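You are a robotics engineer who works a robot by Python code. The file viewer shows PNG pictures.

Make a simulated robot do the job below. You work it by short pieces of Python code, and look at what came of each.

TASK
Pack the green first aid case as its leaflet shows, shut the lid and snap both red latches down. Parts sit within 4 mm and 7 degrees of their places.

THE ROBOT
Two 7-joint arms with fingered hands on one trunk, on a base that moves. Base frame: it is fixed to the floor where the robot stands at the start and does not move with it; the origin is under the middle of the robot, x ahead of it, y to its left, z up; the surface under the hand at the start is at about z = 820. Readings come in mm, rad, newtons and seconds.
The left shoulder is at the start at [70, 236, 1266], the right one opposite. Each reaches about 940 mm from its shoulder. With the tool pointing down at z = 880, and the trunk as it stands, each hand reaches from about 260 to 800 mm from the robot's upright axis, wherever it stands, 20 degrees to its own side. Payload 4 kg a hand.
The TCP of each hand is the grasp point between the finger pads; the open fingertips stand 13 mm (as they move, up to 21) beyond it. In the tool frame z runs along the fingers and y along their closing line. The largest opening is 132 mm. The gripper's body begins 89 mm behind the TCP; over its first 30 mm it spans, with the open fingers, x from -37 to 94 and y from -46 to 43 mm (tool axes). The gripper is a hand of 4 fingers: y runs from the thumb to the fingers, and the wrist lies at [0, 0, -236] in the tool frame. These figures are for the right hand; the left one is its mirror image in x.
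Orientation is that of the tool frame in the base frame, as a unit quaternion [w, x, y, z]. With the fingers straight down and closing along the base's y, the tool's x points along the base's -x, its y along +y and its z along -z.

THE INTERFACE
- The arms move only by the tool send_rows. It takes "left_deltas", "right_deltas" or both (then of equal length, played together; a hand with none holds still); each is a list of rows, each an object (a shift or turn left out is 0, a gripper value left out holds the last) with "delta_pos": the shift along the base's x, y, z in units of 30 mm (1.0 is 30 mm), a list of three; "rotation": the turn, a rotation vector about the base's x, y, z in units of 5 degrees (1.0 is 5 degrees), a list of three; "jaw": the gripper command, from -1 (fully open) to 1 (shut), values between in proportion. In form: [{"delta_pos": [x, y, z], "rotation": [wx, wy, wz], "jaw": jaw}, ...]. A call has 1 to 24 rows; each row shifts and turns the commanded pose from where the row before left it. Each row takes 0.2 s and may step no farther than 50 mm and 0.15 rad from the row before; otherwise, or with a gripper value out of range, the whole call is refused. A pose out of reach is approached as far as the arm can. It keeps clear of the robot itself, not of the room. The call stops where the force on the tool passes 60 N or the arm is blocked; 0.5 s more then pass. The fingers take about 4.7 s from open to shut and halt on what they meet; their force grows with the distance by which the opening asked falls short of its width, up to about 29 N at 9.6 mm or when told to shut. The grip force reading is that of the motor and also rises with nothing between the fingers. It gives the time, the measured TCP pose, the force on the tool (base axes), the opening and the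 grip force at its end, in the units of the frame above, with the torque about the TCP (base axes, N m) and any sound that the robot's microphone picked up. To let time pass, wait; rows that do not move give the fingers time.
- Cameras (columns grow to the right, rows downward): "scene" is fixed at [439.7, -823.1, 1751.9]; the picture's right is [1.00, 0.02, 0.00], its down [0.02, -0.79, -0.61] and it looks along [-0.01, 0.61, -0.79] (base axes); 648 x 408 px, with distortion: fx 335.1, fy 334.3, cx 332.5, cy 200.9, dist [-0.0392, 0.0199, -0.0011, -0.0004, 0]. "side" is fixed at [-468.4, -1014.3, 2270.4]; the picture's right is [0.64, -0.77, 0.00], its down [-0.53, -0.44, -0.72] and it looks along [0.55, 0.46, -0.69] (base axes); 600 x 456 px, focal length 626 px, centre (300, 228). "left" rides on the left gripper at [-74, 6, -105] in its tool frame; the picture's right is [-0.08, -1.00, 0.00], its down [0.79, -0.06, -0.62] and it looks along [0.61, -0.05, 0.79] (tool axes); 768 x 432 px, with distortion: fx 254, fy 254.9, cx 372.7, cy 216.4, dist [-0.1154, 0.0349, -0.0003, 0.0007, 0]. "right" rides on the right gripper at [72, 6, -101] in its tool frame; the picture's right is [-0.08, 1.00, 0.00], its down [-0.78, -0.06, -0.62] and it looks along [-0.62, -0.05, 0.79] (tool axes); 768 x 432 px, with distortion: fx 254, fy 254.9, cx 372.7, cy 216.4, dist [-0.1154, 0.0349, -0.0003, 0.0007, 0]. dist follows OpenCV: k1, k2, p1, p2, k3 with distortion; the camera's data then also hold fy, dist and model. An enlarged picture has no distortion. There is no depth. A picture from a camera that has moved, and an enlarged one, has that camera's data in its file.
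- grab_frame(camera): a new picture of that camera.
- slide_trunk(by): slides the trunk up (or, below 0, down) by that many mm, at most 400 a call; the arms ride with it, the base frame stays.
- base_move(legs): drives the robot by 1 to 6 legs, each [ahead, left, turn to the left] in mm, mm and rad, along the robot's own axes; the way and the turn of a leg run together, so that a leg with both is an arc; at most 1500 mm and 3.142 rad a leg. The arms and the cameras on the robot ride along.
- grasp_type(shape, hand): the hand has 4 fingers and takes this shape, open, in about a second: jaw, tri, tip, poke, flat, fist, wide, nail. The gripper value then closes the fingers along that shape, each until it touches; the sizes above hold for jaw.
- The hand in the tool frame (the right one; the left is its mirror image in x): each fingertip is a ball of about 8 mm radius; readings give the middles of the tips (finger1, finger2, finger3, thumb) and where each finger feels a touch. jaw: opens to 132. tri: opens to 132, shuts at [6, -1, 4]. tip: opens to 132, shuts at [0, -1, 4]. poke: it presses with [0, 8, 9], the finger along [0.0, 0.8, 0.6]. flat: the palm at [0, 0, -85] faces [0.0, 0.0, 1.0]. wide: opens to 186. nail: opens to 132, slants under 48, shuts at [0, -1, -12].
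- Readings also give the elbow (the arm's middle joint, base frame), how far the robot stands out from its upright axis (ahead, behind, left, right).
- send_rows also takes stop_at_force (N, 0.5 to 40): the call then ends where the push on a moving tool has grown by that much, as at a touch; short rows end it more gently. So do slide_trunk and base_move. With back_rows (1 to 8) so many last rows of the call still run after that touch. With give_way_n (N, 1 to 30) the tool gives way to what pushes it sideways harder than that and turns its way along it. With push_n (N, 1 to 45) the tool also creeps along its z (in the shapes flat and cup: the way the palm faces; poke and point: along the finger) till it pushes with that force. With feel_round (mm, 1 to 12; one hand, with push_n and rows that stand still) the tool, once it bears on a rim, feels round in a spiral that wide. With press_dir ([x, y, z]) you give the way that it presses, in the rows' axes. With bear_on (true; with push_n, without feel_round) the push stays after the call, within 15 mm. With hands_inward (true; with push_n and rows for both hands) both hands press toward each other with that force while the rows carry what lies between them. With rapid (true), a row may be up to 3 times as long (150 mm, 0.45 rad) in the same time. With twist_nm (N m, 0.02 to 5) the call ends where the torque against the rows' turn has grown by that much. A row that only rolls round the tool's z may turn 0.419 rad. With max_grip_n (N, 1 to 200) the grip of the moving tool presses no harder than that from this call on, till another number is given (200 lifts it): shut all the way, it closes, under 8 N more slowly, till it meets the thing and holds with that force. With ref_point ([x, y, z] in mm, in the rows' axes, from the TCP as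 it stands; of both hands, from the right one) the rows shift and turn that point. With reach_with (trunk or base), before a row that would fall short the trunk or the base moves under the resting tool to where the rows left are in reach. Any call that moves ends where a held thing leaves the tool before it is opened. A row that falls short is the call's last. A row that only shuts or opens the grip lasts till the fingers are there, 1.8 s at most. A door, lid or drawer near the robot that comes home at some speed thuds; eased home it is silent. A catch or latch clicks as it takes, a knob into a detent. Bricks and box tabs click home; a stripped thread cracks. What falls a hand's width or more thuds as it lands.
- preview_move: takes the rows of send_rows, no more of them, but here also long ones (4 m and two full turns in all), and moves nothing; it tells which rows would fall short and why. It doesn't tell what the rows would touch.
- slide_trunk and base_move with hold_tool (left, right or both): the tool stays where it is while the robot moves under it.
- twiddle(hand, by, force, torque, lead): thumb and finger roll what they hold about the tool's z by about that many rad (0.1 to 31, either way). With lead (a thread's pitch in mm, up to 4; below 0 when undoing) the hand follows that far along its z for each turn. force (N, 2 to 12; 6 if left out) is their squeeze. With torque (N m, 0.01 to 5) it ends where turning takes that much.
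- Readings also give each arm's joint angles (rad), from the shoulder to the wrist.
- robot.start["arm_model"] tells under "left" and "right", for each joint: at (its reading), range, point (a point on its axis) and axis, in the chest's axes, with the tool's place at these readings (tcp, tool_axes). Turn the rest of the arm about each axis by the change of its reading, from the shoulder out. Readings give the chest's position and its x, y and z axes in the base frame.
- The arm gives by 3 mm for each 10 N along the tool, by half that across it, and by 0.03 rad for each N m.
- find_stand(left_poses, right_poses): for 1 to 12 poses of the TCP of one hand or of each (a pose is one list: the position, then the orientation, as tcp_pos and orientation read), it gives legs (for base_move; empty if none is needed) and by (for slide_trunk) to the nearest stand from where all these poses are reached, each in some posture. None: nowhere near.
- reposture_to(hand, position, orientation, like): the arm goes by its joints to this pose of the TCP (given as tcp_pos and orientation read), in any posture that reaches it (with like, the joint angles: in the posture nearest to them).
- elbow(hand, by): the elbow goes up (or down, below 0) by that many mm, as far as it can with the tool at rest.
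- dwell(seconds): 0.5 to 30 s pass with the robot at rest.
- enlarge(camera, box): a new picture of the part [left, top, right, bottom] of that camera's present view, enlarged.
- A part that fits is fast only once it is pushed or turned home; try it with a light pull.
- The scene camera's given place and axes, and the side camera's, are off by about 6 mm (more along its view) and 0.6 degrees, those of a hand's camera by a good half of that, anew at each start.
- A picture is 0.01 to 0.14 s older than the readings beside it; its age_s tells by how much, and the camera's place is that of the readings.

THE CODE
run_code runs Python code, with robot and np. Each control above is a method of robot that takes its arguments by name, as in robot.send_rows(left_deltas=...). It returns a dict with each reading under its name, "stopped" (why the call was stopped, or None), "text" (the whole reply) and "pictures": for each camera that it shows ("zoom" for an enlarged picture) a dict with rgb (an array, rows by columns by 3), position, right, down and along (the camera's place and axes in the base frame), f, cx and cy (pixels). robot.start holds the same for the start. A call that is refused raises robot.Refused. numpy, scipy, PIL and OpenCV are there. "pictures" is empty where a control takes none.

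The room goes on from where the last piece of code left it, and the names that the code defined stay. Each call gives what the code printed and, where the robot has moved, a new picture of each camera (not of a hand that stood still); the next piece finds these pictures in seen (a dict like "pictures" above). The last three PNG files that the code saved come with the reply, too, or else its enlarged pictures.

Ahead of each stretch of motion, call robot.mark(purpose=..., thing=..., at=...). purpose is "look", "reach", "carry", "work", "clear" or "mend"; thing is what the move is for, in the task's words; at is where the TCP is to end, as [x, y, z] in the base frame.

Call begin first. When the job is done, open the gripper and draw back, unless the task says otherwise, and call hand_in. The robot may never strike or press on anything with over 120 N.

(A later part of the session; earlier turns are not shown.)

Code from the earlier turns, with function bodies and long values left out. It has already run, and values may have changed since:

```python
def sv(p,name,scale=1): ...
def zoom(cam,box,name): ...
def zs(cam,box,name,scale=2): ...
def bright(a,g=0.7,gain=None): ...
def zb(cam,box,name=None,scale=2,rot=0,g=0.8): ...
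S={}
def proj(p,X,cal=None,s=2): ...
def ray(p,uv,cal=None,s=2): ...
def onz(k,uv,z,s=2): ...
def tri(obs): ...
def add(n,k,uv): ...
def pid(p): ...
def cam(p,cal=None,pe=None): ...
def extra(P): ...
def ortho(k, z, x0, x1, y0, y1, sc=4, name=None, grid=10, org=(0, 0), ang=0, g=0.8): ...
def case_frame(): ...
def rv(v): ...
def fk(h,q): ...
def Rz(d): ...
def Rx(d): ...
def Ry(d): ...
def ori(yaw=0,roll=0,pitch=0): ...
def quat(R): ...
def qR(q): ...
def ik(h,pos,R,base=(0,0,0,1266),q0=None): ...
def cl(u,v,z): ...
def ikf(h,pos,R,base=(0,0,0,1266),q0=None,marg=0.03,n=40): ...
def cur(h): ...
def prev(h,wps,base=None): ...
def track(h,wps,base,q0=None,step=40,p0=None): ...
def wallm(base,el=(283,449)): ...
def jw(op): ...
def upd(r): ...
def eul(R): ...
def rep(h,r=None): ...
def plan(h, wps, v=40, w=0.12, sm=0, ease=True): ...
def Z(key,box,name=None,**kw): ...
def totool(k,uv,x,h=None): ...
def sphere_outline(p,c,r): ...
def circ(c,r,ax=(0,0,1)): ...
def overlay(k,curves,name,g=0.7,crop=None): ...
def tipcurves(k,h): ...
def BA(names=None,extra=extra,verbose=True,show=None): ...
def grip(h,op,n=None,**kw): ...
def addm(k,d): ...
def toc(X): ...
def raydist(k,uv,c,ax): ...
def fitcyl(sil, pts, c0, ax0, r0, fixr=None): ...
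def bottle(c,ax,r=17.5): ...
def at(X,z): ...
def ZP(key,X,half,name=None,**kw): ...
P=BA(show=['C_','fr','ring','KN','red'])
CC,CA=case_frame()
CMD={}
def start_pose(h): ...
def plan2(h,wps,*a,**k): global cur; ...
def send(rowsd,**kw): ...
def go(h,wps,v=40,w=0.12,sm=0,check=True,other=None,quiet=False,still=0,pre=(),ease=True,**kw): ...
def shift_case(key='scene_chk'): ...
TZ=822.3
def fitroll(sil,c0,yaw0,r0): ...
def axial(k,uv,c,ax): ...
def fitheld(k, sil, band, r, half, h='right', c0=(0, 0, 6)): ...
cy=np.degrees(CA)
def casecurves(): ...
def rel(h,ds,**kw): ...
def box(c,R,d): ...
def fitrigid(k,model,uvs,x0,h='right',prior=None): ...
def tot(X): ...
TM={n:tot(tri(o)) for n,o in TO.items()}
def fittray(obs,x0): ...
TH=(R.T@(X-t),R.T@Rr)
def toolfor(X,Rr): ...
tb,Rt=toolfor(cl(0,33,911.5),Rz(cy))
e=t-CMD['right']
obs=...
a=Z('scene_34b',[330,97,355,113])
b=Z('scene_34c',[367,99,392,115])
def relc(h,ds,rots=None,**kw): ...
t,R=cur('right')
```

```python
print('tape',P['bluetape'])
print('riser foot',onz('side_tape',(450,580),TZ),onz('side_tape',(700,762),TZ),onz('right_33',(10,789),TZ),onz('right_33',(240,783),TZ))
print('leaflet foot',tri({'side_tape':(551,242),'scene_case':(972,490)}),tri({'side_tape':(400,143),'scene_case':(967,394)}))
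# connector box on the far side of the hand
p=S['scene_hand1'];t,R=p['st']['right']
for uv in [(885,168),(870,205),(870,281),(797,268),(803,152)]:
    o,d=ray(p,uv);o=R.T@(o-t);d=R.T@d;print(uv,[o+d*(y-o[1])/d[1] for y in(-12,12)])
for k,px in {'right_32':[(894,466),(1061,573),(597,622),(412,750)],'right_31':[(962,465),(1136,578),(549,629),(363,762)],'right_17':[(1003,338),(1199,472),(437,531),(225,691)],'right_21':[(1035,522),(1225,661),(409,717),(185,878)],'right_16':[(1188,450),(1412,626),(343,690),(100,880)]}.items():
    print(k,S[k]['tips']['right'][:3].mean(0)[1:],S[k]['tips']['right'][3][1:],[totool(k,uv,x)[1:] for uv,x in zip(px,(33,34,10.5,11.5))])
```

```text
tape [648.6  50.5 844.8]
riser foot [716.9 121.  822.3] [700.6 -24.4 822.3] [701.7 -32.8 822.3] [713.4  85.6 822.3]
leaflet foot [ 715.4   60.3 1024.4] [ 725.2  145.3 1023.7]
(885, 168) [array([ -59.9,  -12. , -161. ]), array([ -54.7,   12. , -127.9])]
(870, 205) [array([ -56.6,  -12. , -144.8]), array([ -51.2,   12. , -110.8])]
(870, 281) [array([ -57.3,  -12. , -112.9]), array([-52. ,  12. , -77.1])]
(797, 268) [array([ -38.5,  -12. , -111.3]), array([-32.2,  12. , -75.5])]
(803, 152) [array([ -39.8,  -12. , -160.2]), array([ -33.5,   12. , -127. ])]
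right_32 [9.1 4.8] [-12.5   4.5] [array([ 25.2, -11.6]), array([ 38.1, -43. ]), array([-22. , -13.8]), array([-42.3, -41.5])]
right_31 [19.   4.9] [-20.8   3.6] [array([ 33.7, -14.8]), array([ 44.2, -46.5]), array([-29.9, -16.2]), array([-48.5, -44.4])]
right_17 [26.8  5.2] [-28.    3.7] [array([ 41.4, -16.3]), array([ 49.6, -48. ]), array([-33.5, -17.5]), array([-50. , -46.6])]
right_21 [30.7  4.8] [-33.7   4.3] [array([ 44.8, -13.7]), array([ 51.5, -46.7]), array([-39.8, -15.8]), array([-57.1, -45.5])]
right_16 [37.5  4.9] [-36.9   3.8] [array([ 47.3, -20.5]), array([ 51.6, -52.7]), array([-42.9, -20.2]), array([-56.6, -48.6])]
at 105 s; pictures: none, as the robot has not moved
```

```python
t,R=cur('right')
robot.mark(purpose='clear',thing='white tray',at=(t+[0,0,50]).tolist())
r=send({'right':[{'jaw':jw(24)}]});rep('right')
BT=P['bluetape'];Rk=ori(25,3,-5)
robot.mark(purpose='reach',thing='blue tape',at=at(BT,840).tolist())
r=go('right',[(t+[0,0,52],None,52),([545,110,975],ori(15,3,-4)),([600,55,960],Rk),(at(BT,925)+[-6,0,0],Rk),(at(BT,880)+[-2,0,0],Rk)],v=36,sm=10)
Z('right_36',[270,100,500,250])
def tape(c,hh,ax=(0,0,1)): 
    ax=np.array(ax,float);return [circ(c,17.8,ax),circ(c,6.9,ax),circ(c-ax*hh,17.8,ax)]
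overlay('right_36',tape(at(BT,844.8),22.5),'z1.png');
ZP('left_36',cl(0,30,905),115,'z2.png',g=0.6);
```

```text
right t 106.5 stop None [538.5 361.1 922.3] yaw/roll/pitch [-1.93, 4.25, -0.62] F [0.5, 1.4, 0.6] M [-0.02, -0.02, -0.02] open 23.1 grip 0.0
   tips [[22.9, 20.0, 4.5], [-0.6, 19.6, 6.3], [-23.1, 20.1, 6.2], [0.5, -21.0, 4.0]] q [1.403, -0.033, -2.019, 1.044, -1.028, 0.047, 1.676]
   > left_mean force: [0.45, -0.04, -0.12]
   > right_mean force: [0.86, -0.03, 0.75]
15 rows; target [646.6  50.5 880. ] cmd [646.8  50.6 880.2]
right t 110.6 stop None [643.3  49.7 879.9] yaw/roll/pitch [25.11, 3.02, -4.9] F [0.4, -0.5, 0.5] M [-0.02, -0.02, 0.0] open 51.2 grip 0.1
   tips [[22.8, 34.0, 5.0], [-0.1, 32.2, 4.8], [-22.8, 34.0, 6.2], [-0.2, -35.7, 4.2]] q [1.424, 0.771, -2.154, 1.571, -0.785, -0.14, 0.85]
at 111 s; pictures: scene, right, side, z1.png, z2.png
```

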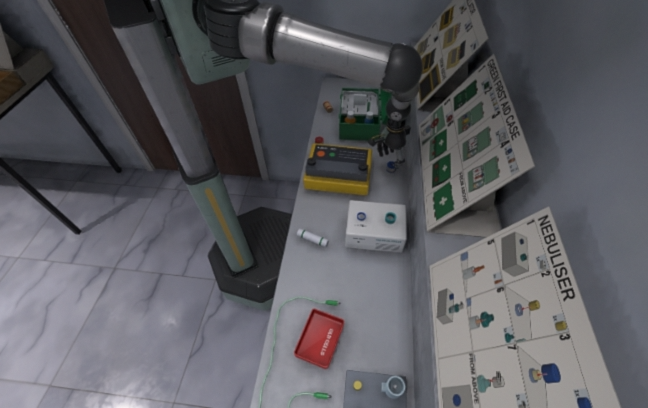

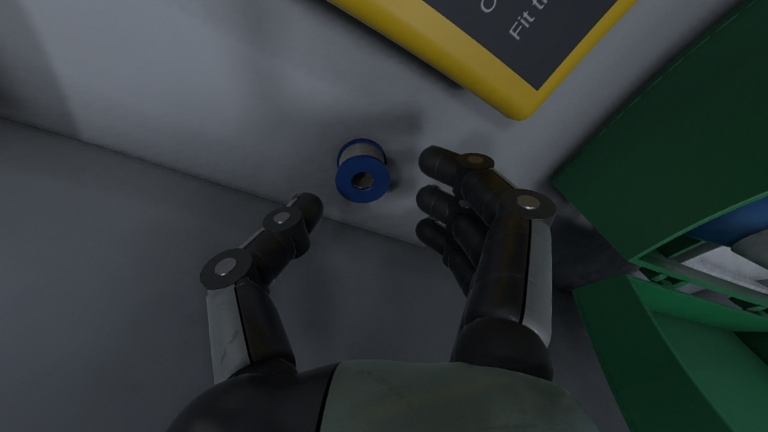

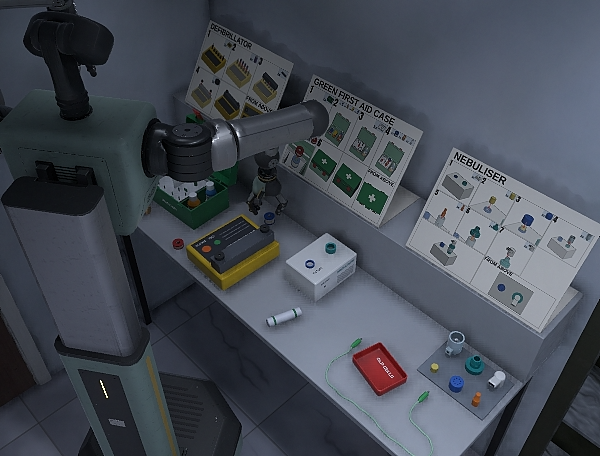

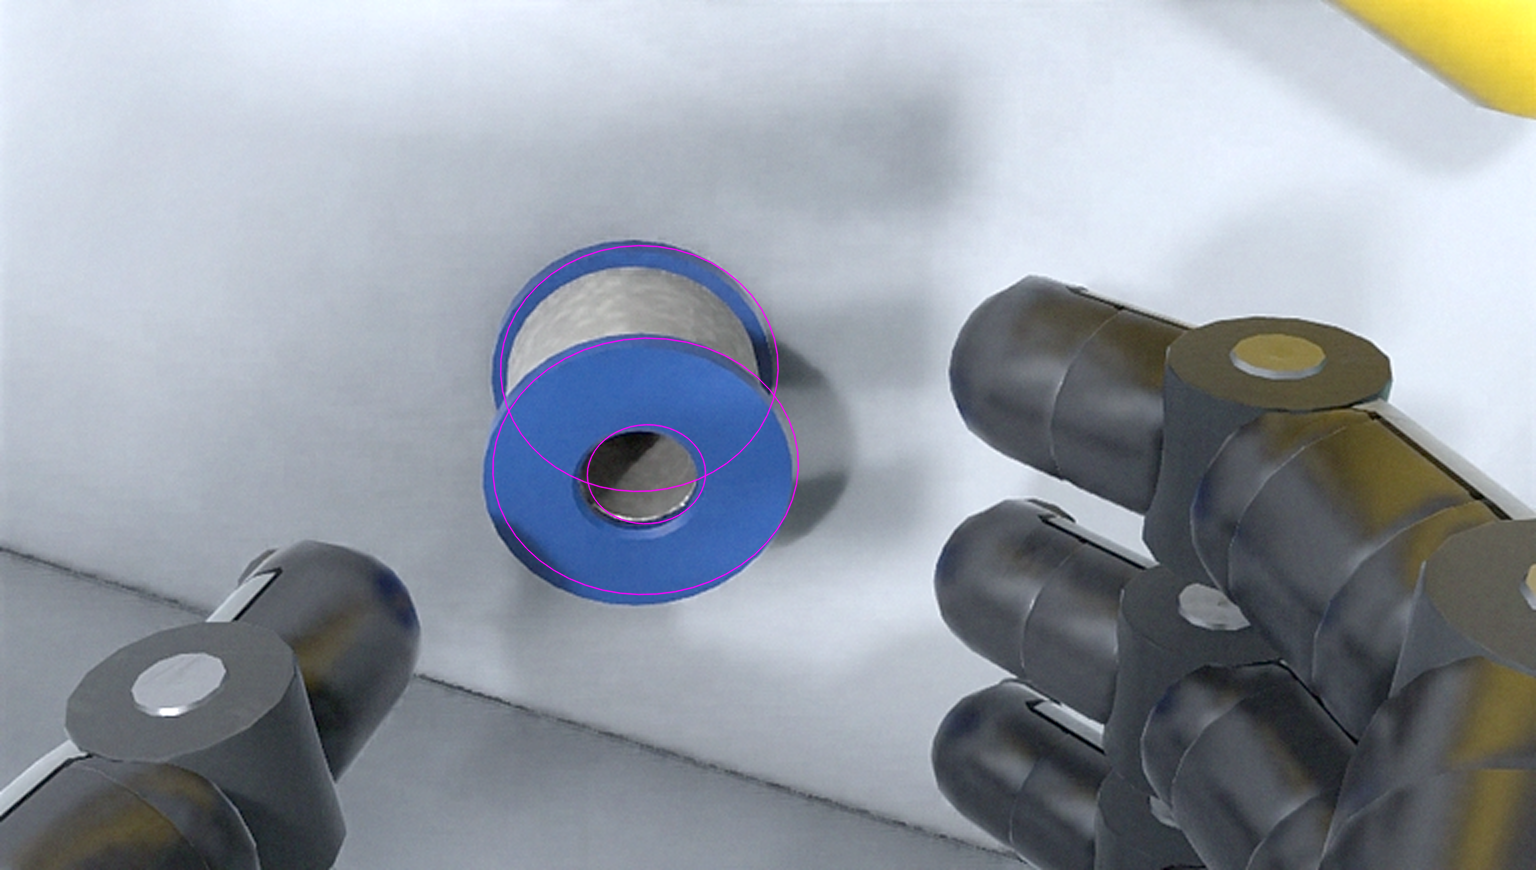

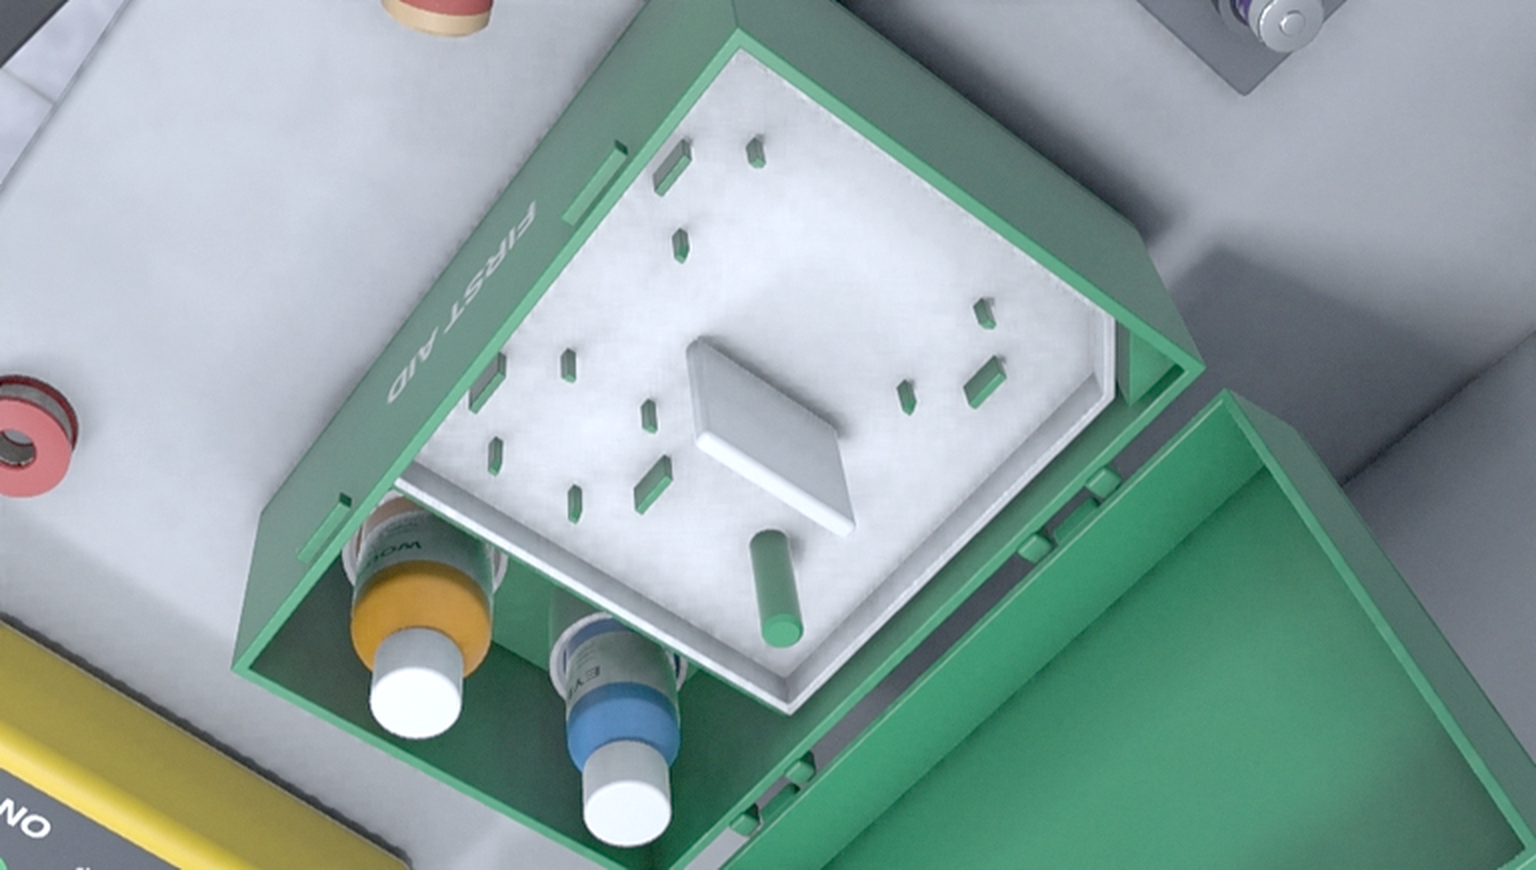

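```python
BT=onz('right_36',(637,481),846.0);print(BT)
g=at(BT,836)-Rk@np.array([0,2,4.3])
t,R=cur('right');e=t-CMD['right']
r=go('right',[(g-0.5*e,Rk,48)],v=11)
t,R=cur('right');print(R.T@(at(BT,836)-t))
Z('right_37',[270,100,500,250])
overlay('right_37',tape(BT,23.7),'z1.png');
ZP('scene_37',cl(0,30,905),100,'z3.png');
```

```text
[648.9  49.4 846. ]
5 rows; target [651.2  47.6 840.3] cmd [652.1  47.9 840.4]
right t 112.0 stop None [650.1  49.3 838.1] yaw/roll/pitch [25.11, 3.02, -4.9] F [0.6, 0.3, 1.1] M [-0.02, 0.02, 0.01] open 49.4 grip 0.0
   tips [[22.8, 31.9, 5.5], [-0.2, 32.3, 5.4], [-22.5, 32.7, 4.8], [-0.4, -33.5, 4.1]] q [1.299, 0.726, -2.103, 1.428, -0.737, -0.134, 0.773]
[1.2 0.5 2. ]
at 112 s; pictures: scene, right, side, z1.png, z3.png
```

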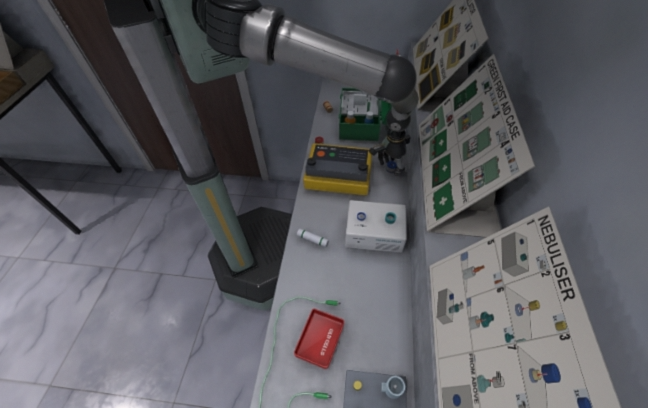

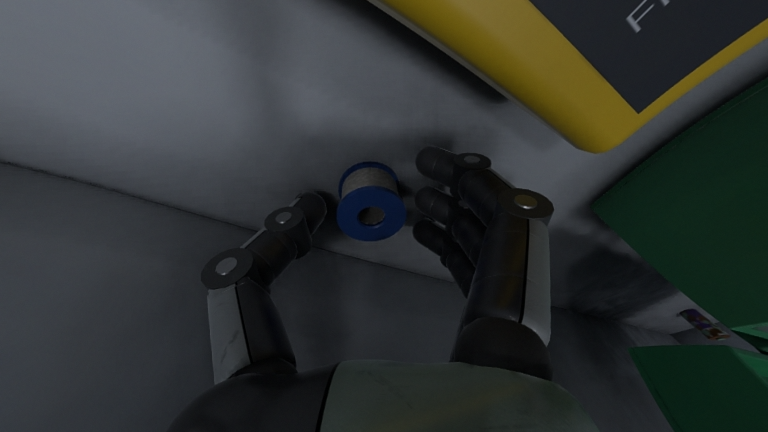

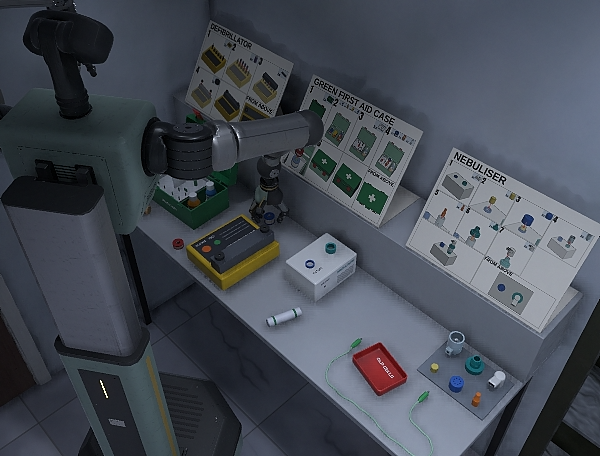

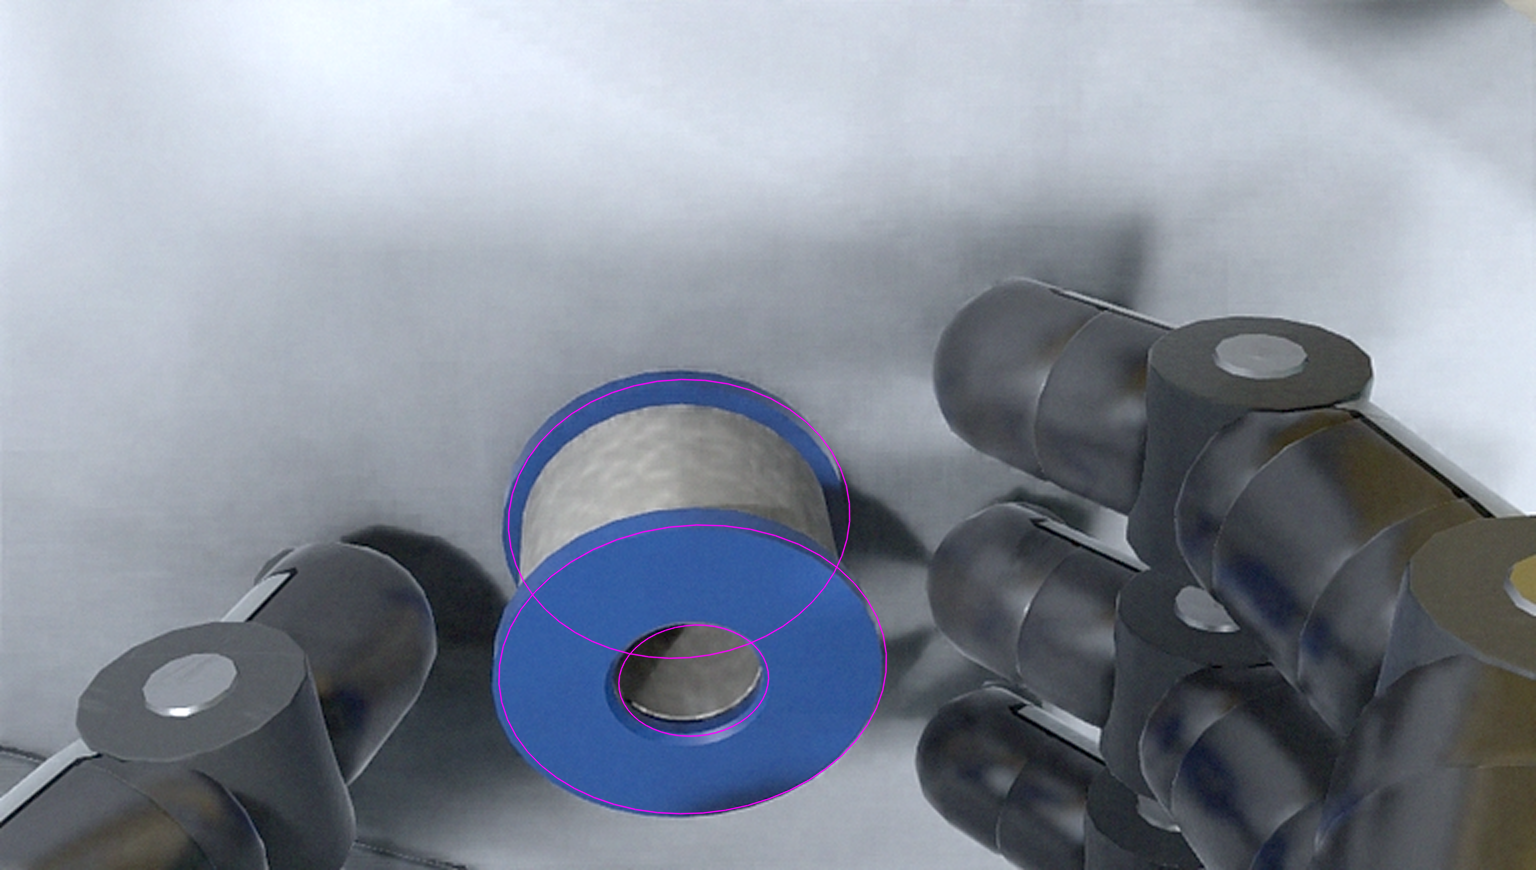

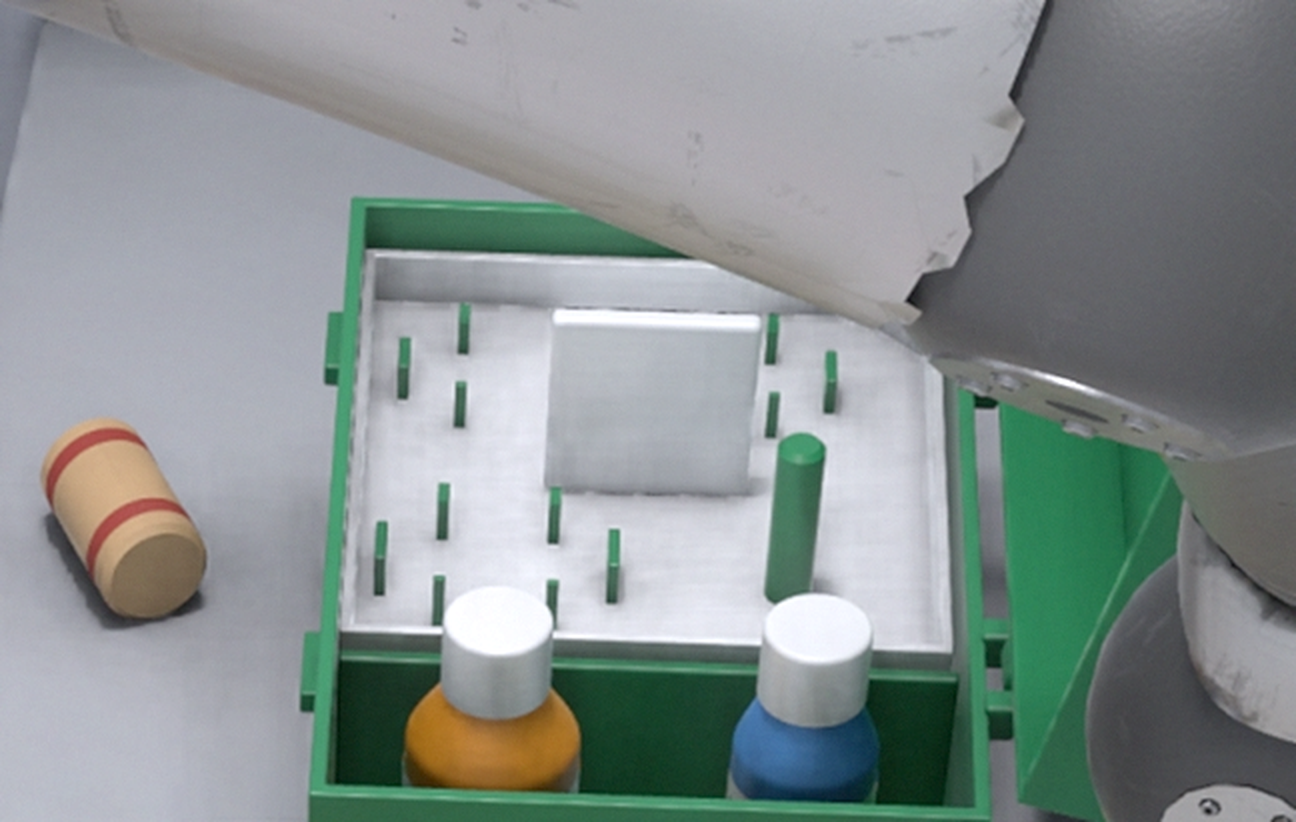

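```python
obs={'right_35':{'B_sF':(446,203),'G_sF':(940,181),'B_sB':(533,523),'C_FL':(1303,37)},
'left_36':{'T_BR':(789,716),'T_BL2':(1115,400),'C_FR':(231,670),'C_BL':(1206,370),'C_FL':(740,27),'G_sB':(988,392),'B_sB':(656,493),'G_sF':(675,176),'T_peg':(782,633)},
'scene_37':{'T_FL':(367,249),'T_FR':(343,631),'T_BR':(951,652),'T_peg':(802,444),'C_FL':(352,197),'C_FR':(311,793),'C_BR':(991,817)}}
TX,TR=fittray(obs,np.concatenate([cl(0,36,880),[0,0,CA]]))
TW={n:TX+TR@TM[n] for n in TM};print(toc(TW['T_peg']))
t,R=cur('right')
r=send({'right':[{'delta_pos':((R[:,0]*1.5+[0,0,0.8])/30).tolist(),'jaw':jw(34)},{'jaw':jw(19)},{}]},max_grip_n=9);rep('right')
Z('right_38',[270,100,500,250],'z1.png',g=0.6);
```

```text
rms 0.30075361123278654 0.9202581675583305
tray in case [ -0.5  35.8 880. ] yaw/roll/pitch [-0.08, 0.14, -0.07]
[ 34.7  -4.5 924.2]
right t 113.5 stop None [649.2  47.8 840.1] yaw/roll/pitch [25.11, 3.02, -4.9] F [-0.5, -0.4, 0.1] M [0.01, -0.04, -0.02] open 29.2 grip 8.7
   tips [[23.4, 18.3, 3.6], [0.2, 26.1, 5.0], [-23.1, 18.1, 3.9], [0.2, -23.4, 3.1]] q [1.3, 0.731, -2.105, 1.435, -0.738, -0.136, 0.773]
   > left_mean force: [-0.11, 0.3, 0.29]
   > right_mean force: [0.1, 0.43, -0.17]
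   > right_touch: [-, [-0.2, 20.1, 5.1], -, [0.4, -14.8, 3.6]]
at 113 s; pictures: scene, right, side, z1.png
```

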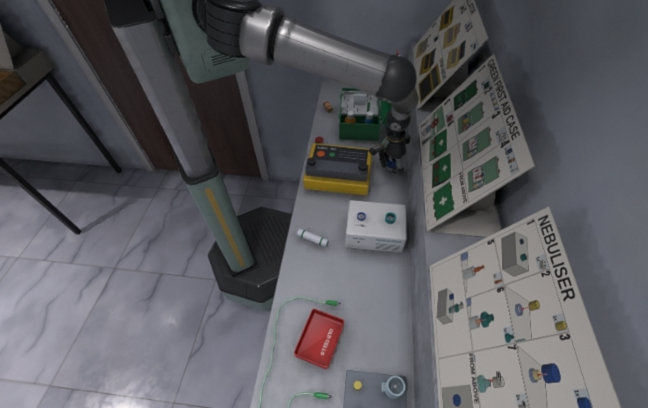

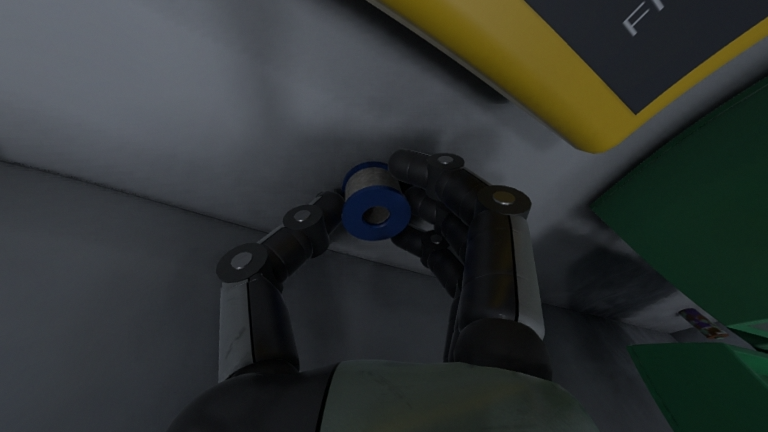

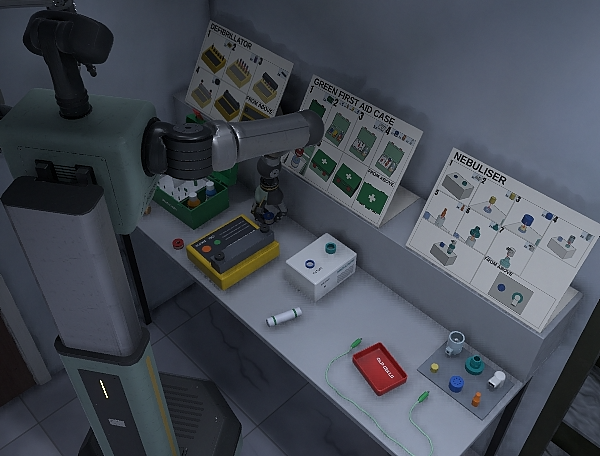

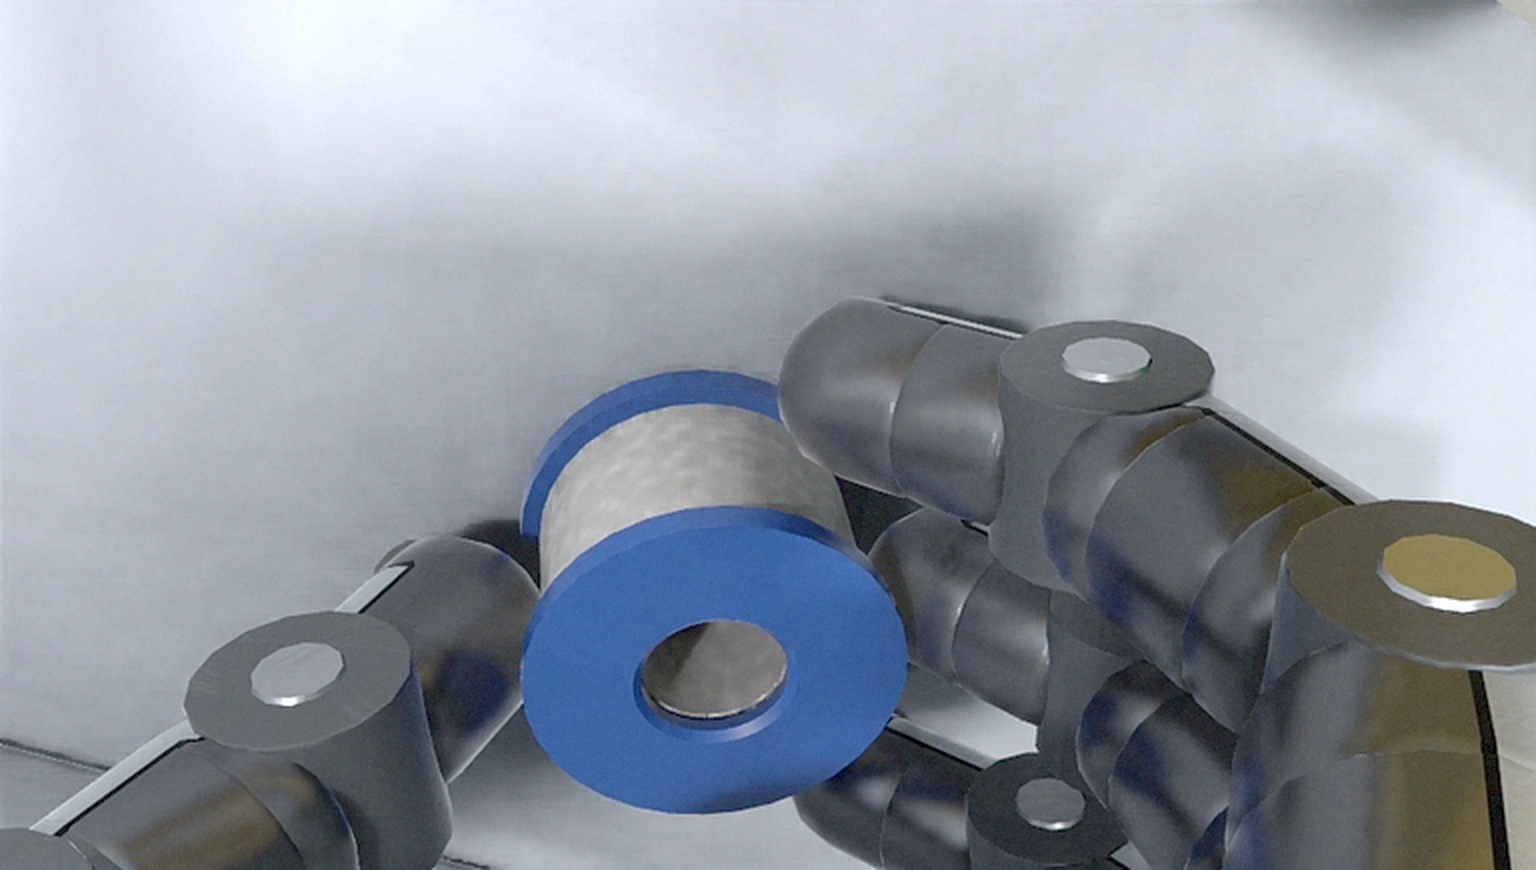

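```python
PEG=TW['T_peg'];t,R=cur('right')
kb=R.T@(at(BT,TZ)-t);kb[1]+=0.5;print(kb)
Rk2=ori(100,3,-5);tb=at(PEG,931)-Rk2@kb
robot.mark(purpose='carry',thing='blue tape',at=at(tb,901).tolist())
r=go('right',[(t+[-5,0,45],None),([600,60,965],ori(35,3,-5)),([545,140,990],ori(65,3,-5)),(at(tb,985)+[-10,-30,0],Rk2),(tb,Rk2)],v=34,sm=9,still=1)
Z('right_39',[270,100,500,250])
t,R=cur('right');print(t+R@kb-PEG)
def traycurves(): return [[TW[n] for n in['T_FL','T_FR','T_BR','T_BL2','T_BL1','T_FL']],[TW['fin_F'],TW['fin_B']],circ(at(PEG,883),6),[TW[n] for n in['B_FL','B_sF','B_FR','B_BR','B_sB','B_BL','B_FL']],[TW[n] for n in['G_FL','G_sF','G_FR','G_BR','G_sB','G_BL','G_FL']]]
overlay('right_39',traycurves()+tape(t+R@kb+[0,0,23.7],23.7),'z1.png');
a=ZP('left_39',at(PEG,925),45);b=ZP('scene_39',at(PEG,925),55);
sv(np.hstack([bright(a['rgb'])[:408,184:584],bright(b['rgb'])[:408,124:524]]),'z2.png',2)
```

```text
[ 1.1  1.1 17.8]
17 rows; target [574.  319.9 948.8] cmd [574.4 319.7 949. ]
right t 118.0 stop None [571.3 320.5 947.1] yaw/roll/pitch [99.87, 2.9, -5.05] F [-0.2, 0.7, -1.0] M [-0.01, 0.02, 0.0] open 28.2 grip 9.1
   tips [[22.4, 16.7, 3.7], [0.2, 26.1, 5.0], [-22.9, 15.6, 3.4], [0.2, -23.4, 3.1]] q [1.518, 0.089, -2.121, 1.155, -0.949, 0.22, -0.091]
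   > right_touch: [-, [0.5, 19.8, 5.2], -, [0.2, -15.1, 3.3]]
[-2.7  0.7  5.1]
at 118 s; pictures: scene, right, side, z1.png, z2.png
```

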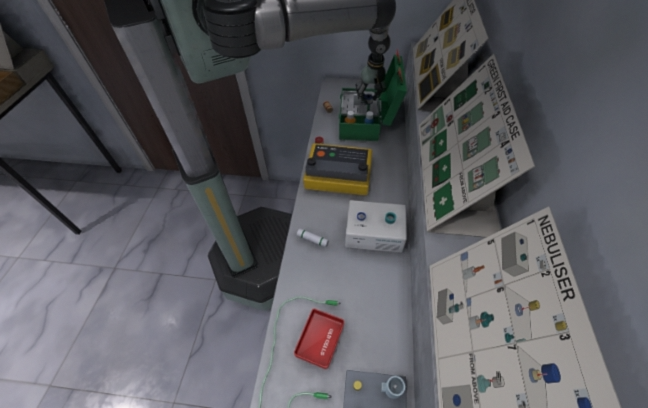

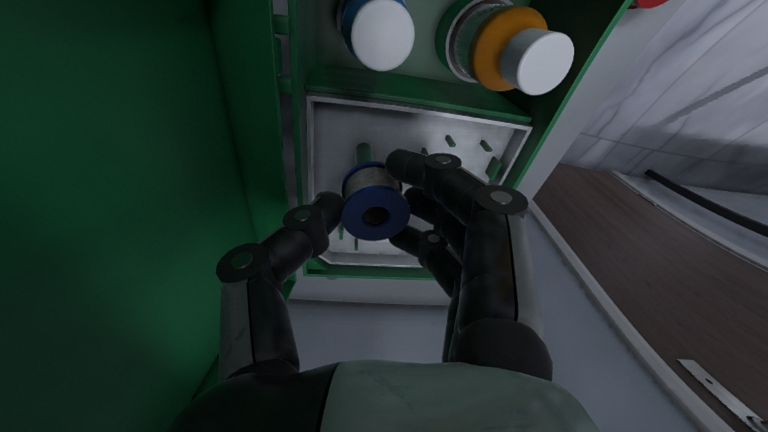

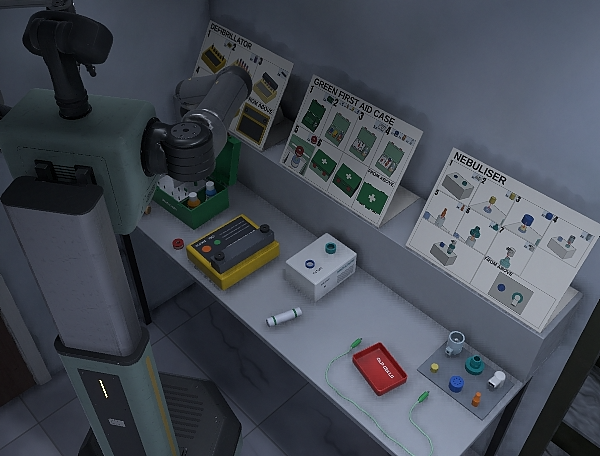

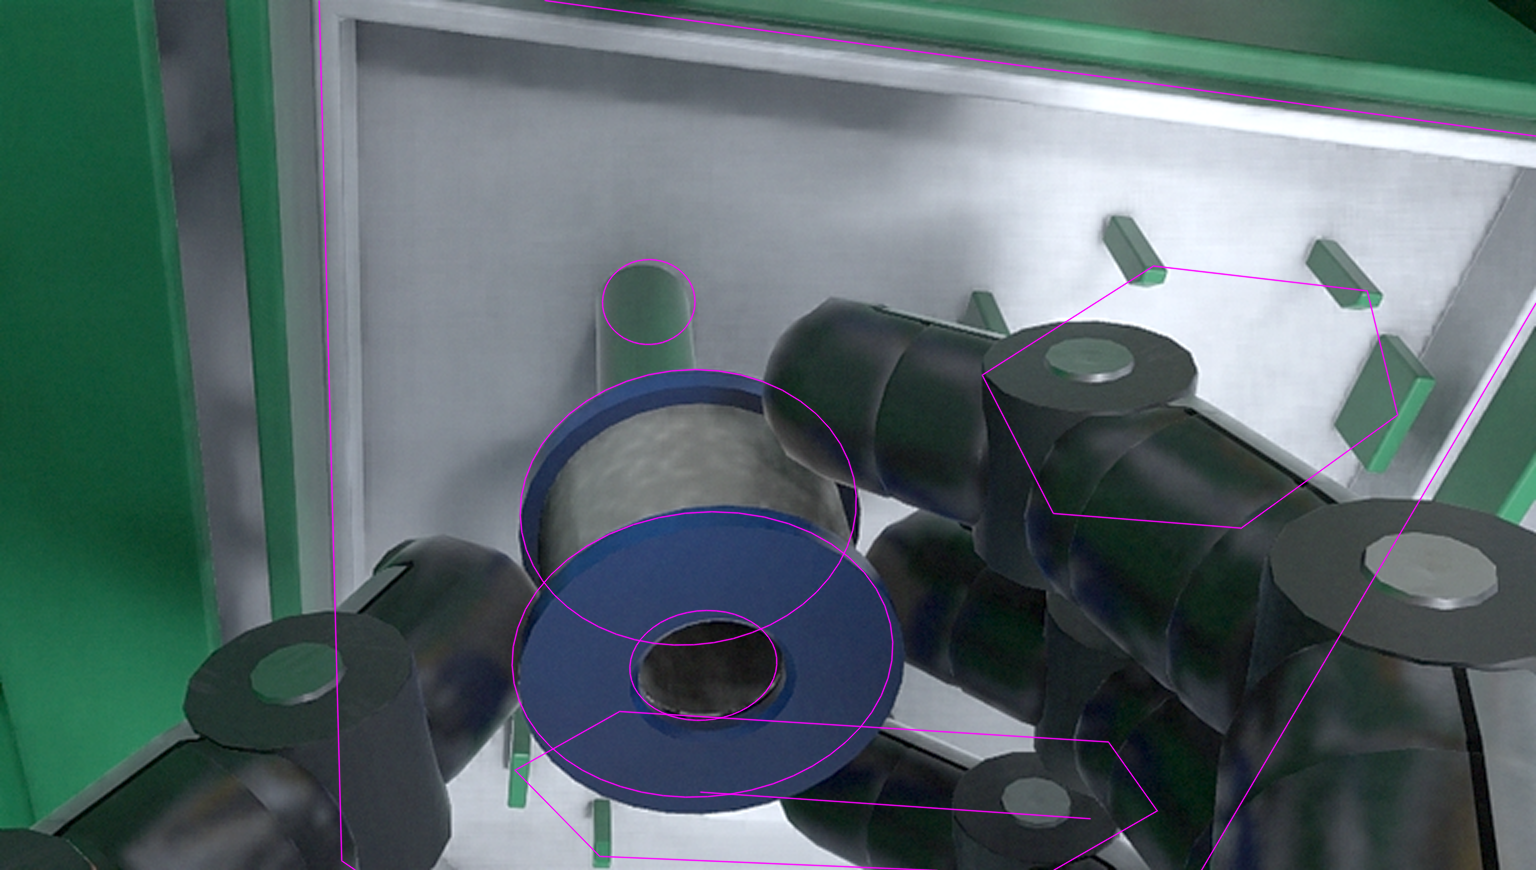

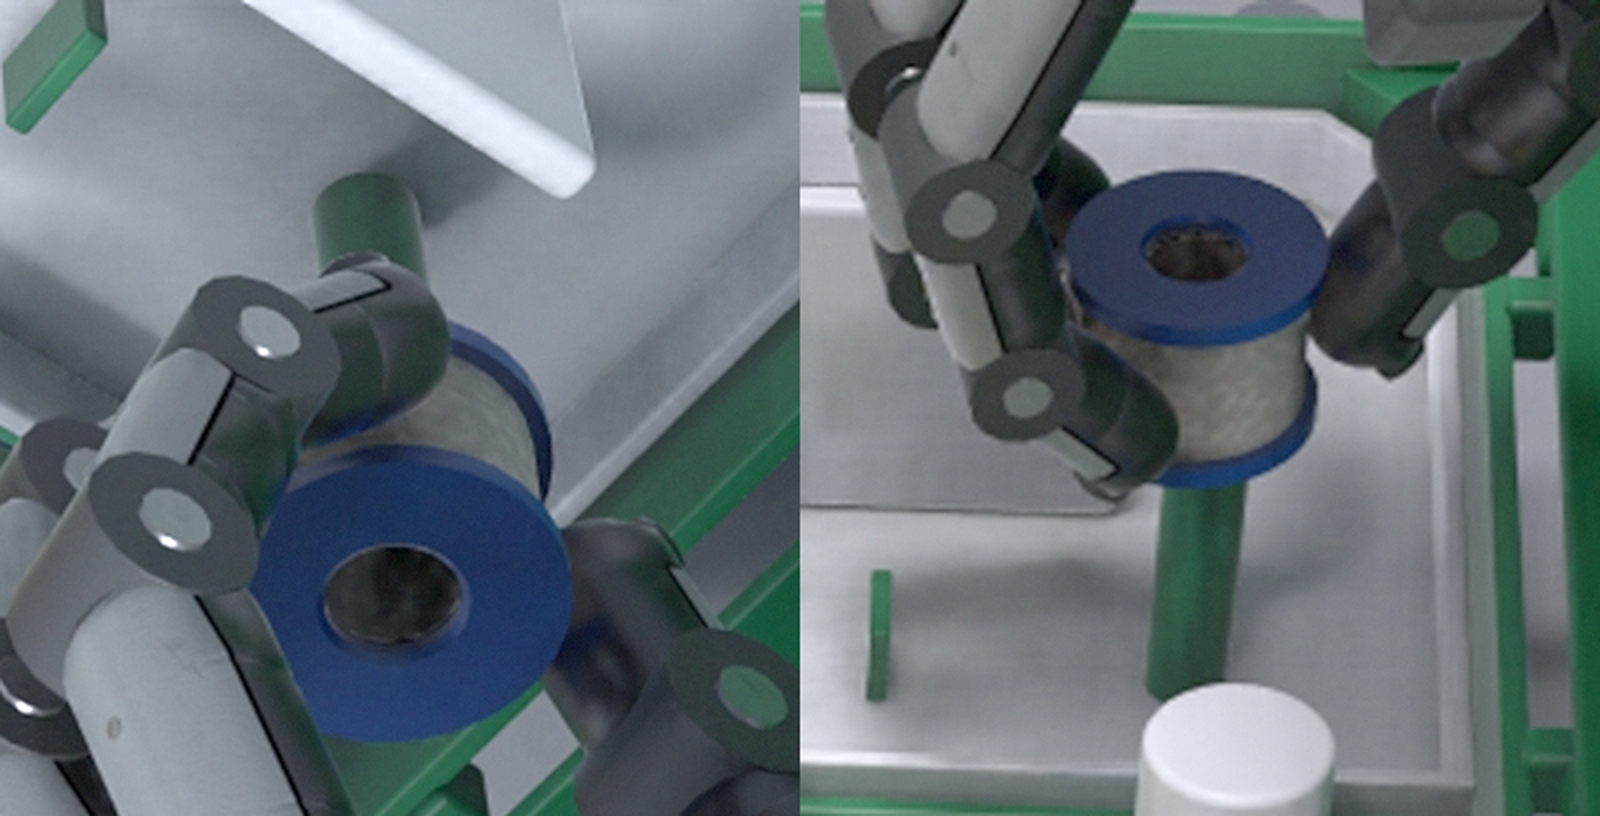

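```python
r=relc('right',[(2.6,0,-1),(0,0,-1.5)])
t,R=cur('right');print(t+R@kb-PEG)
Z('right_40',[270,100,500,250])
overlay('right_40',traycurves()+tape(t+R@kb+[0,0,23.7],23.7),'z1.png');
a=ZP('left_40',at(PEG,925),45);b=ZP('scene_40',at(PEG,925),55);
sv(np.hstack([bright(a['rgb'])[:408,184:584],bright(b['rgb'])[:408,124:524]]),'z2.png',2)
```

```text
right t 118.6 stop None [573.5 319.1 943.3] yaw/roll/pitch [99.95, 2.82, -4.97] F [-0.2, -0.3, -0.4] M [0.03, 0.01, 0.0] open 28.2 grip 9.2
   tips [[22.4, 16.7, 3.7], [0.2, 26.1, 5.0], [-22.9, 15.6, 3.4], [0.2, -23.4, 3.1]] q [1.513, 0.089, -2.126, 1.143, -0.948, 0.225, -0.103]
   > right_touch: [-, [0.7, 19.9, 5.9], -, [0.3, -15.0, 2.7]]
[-0.5 -0.8  1.3]
at 119 s; pictures: scene, side, z1.png, z2.png
```

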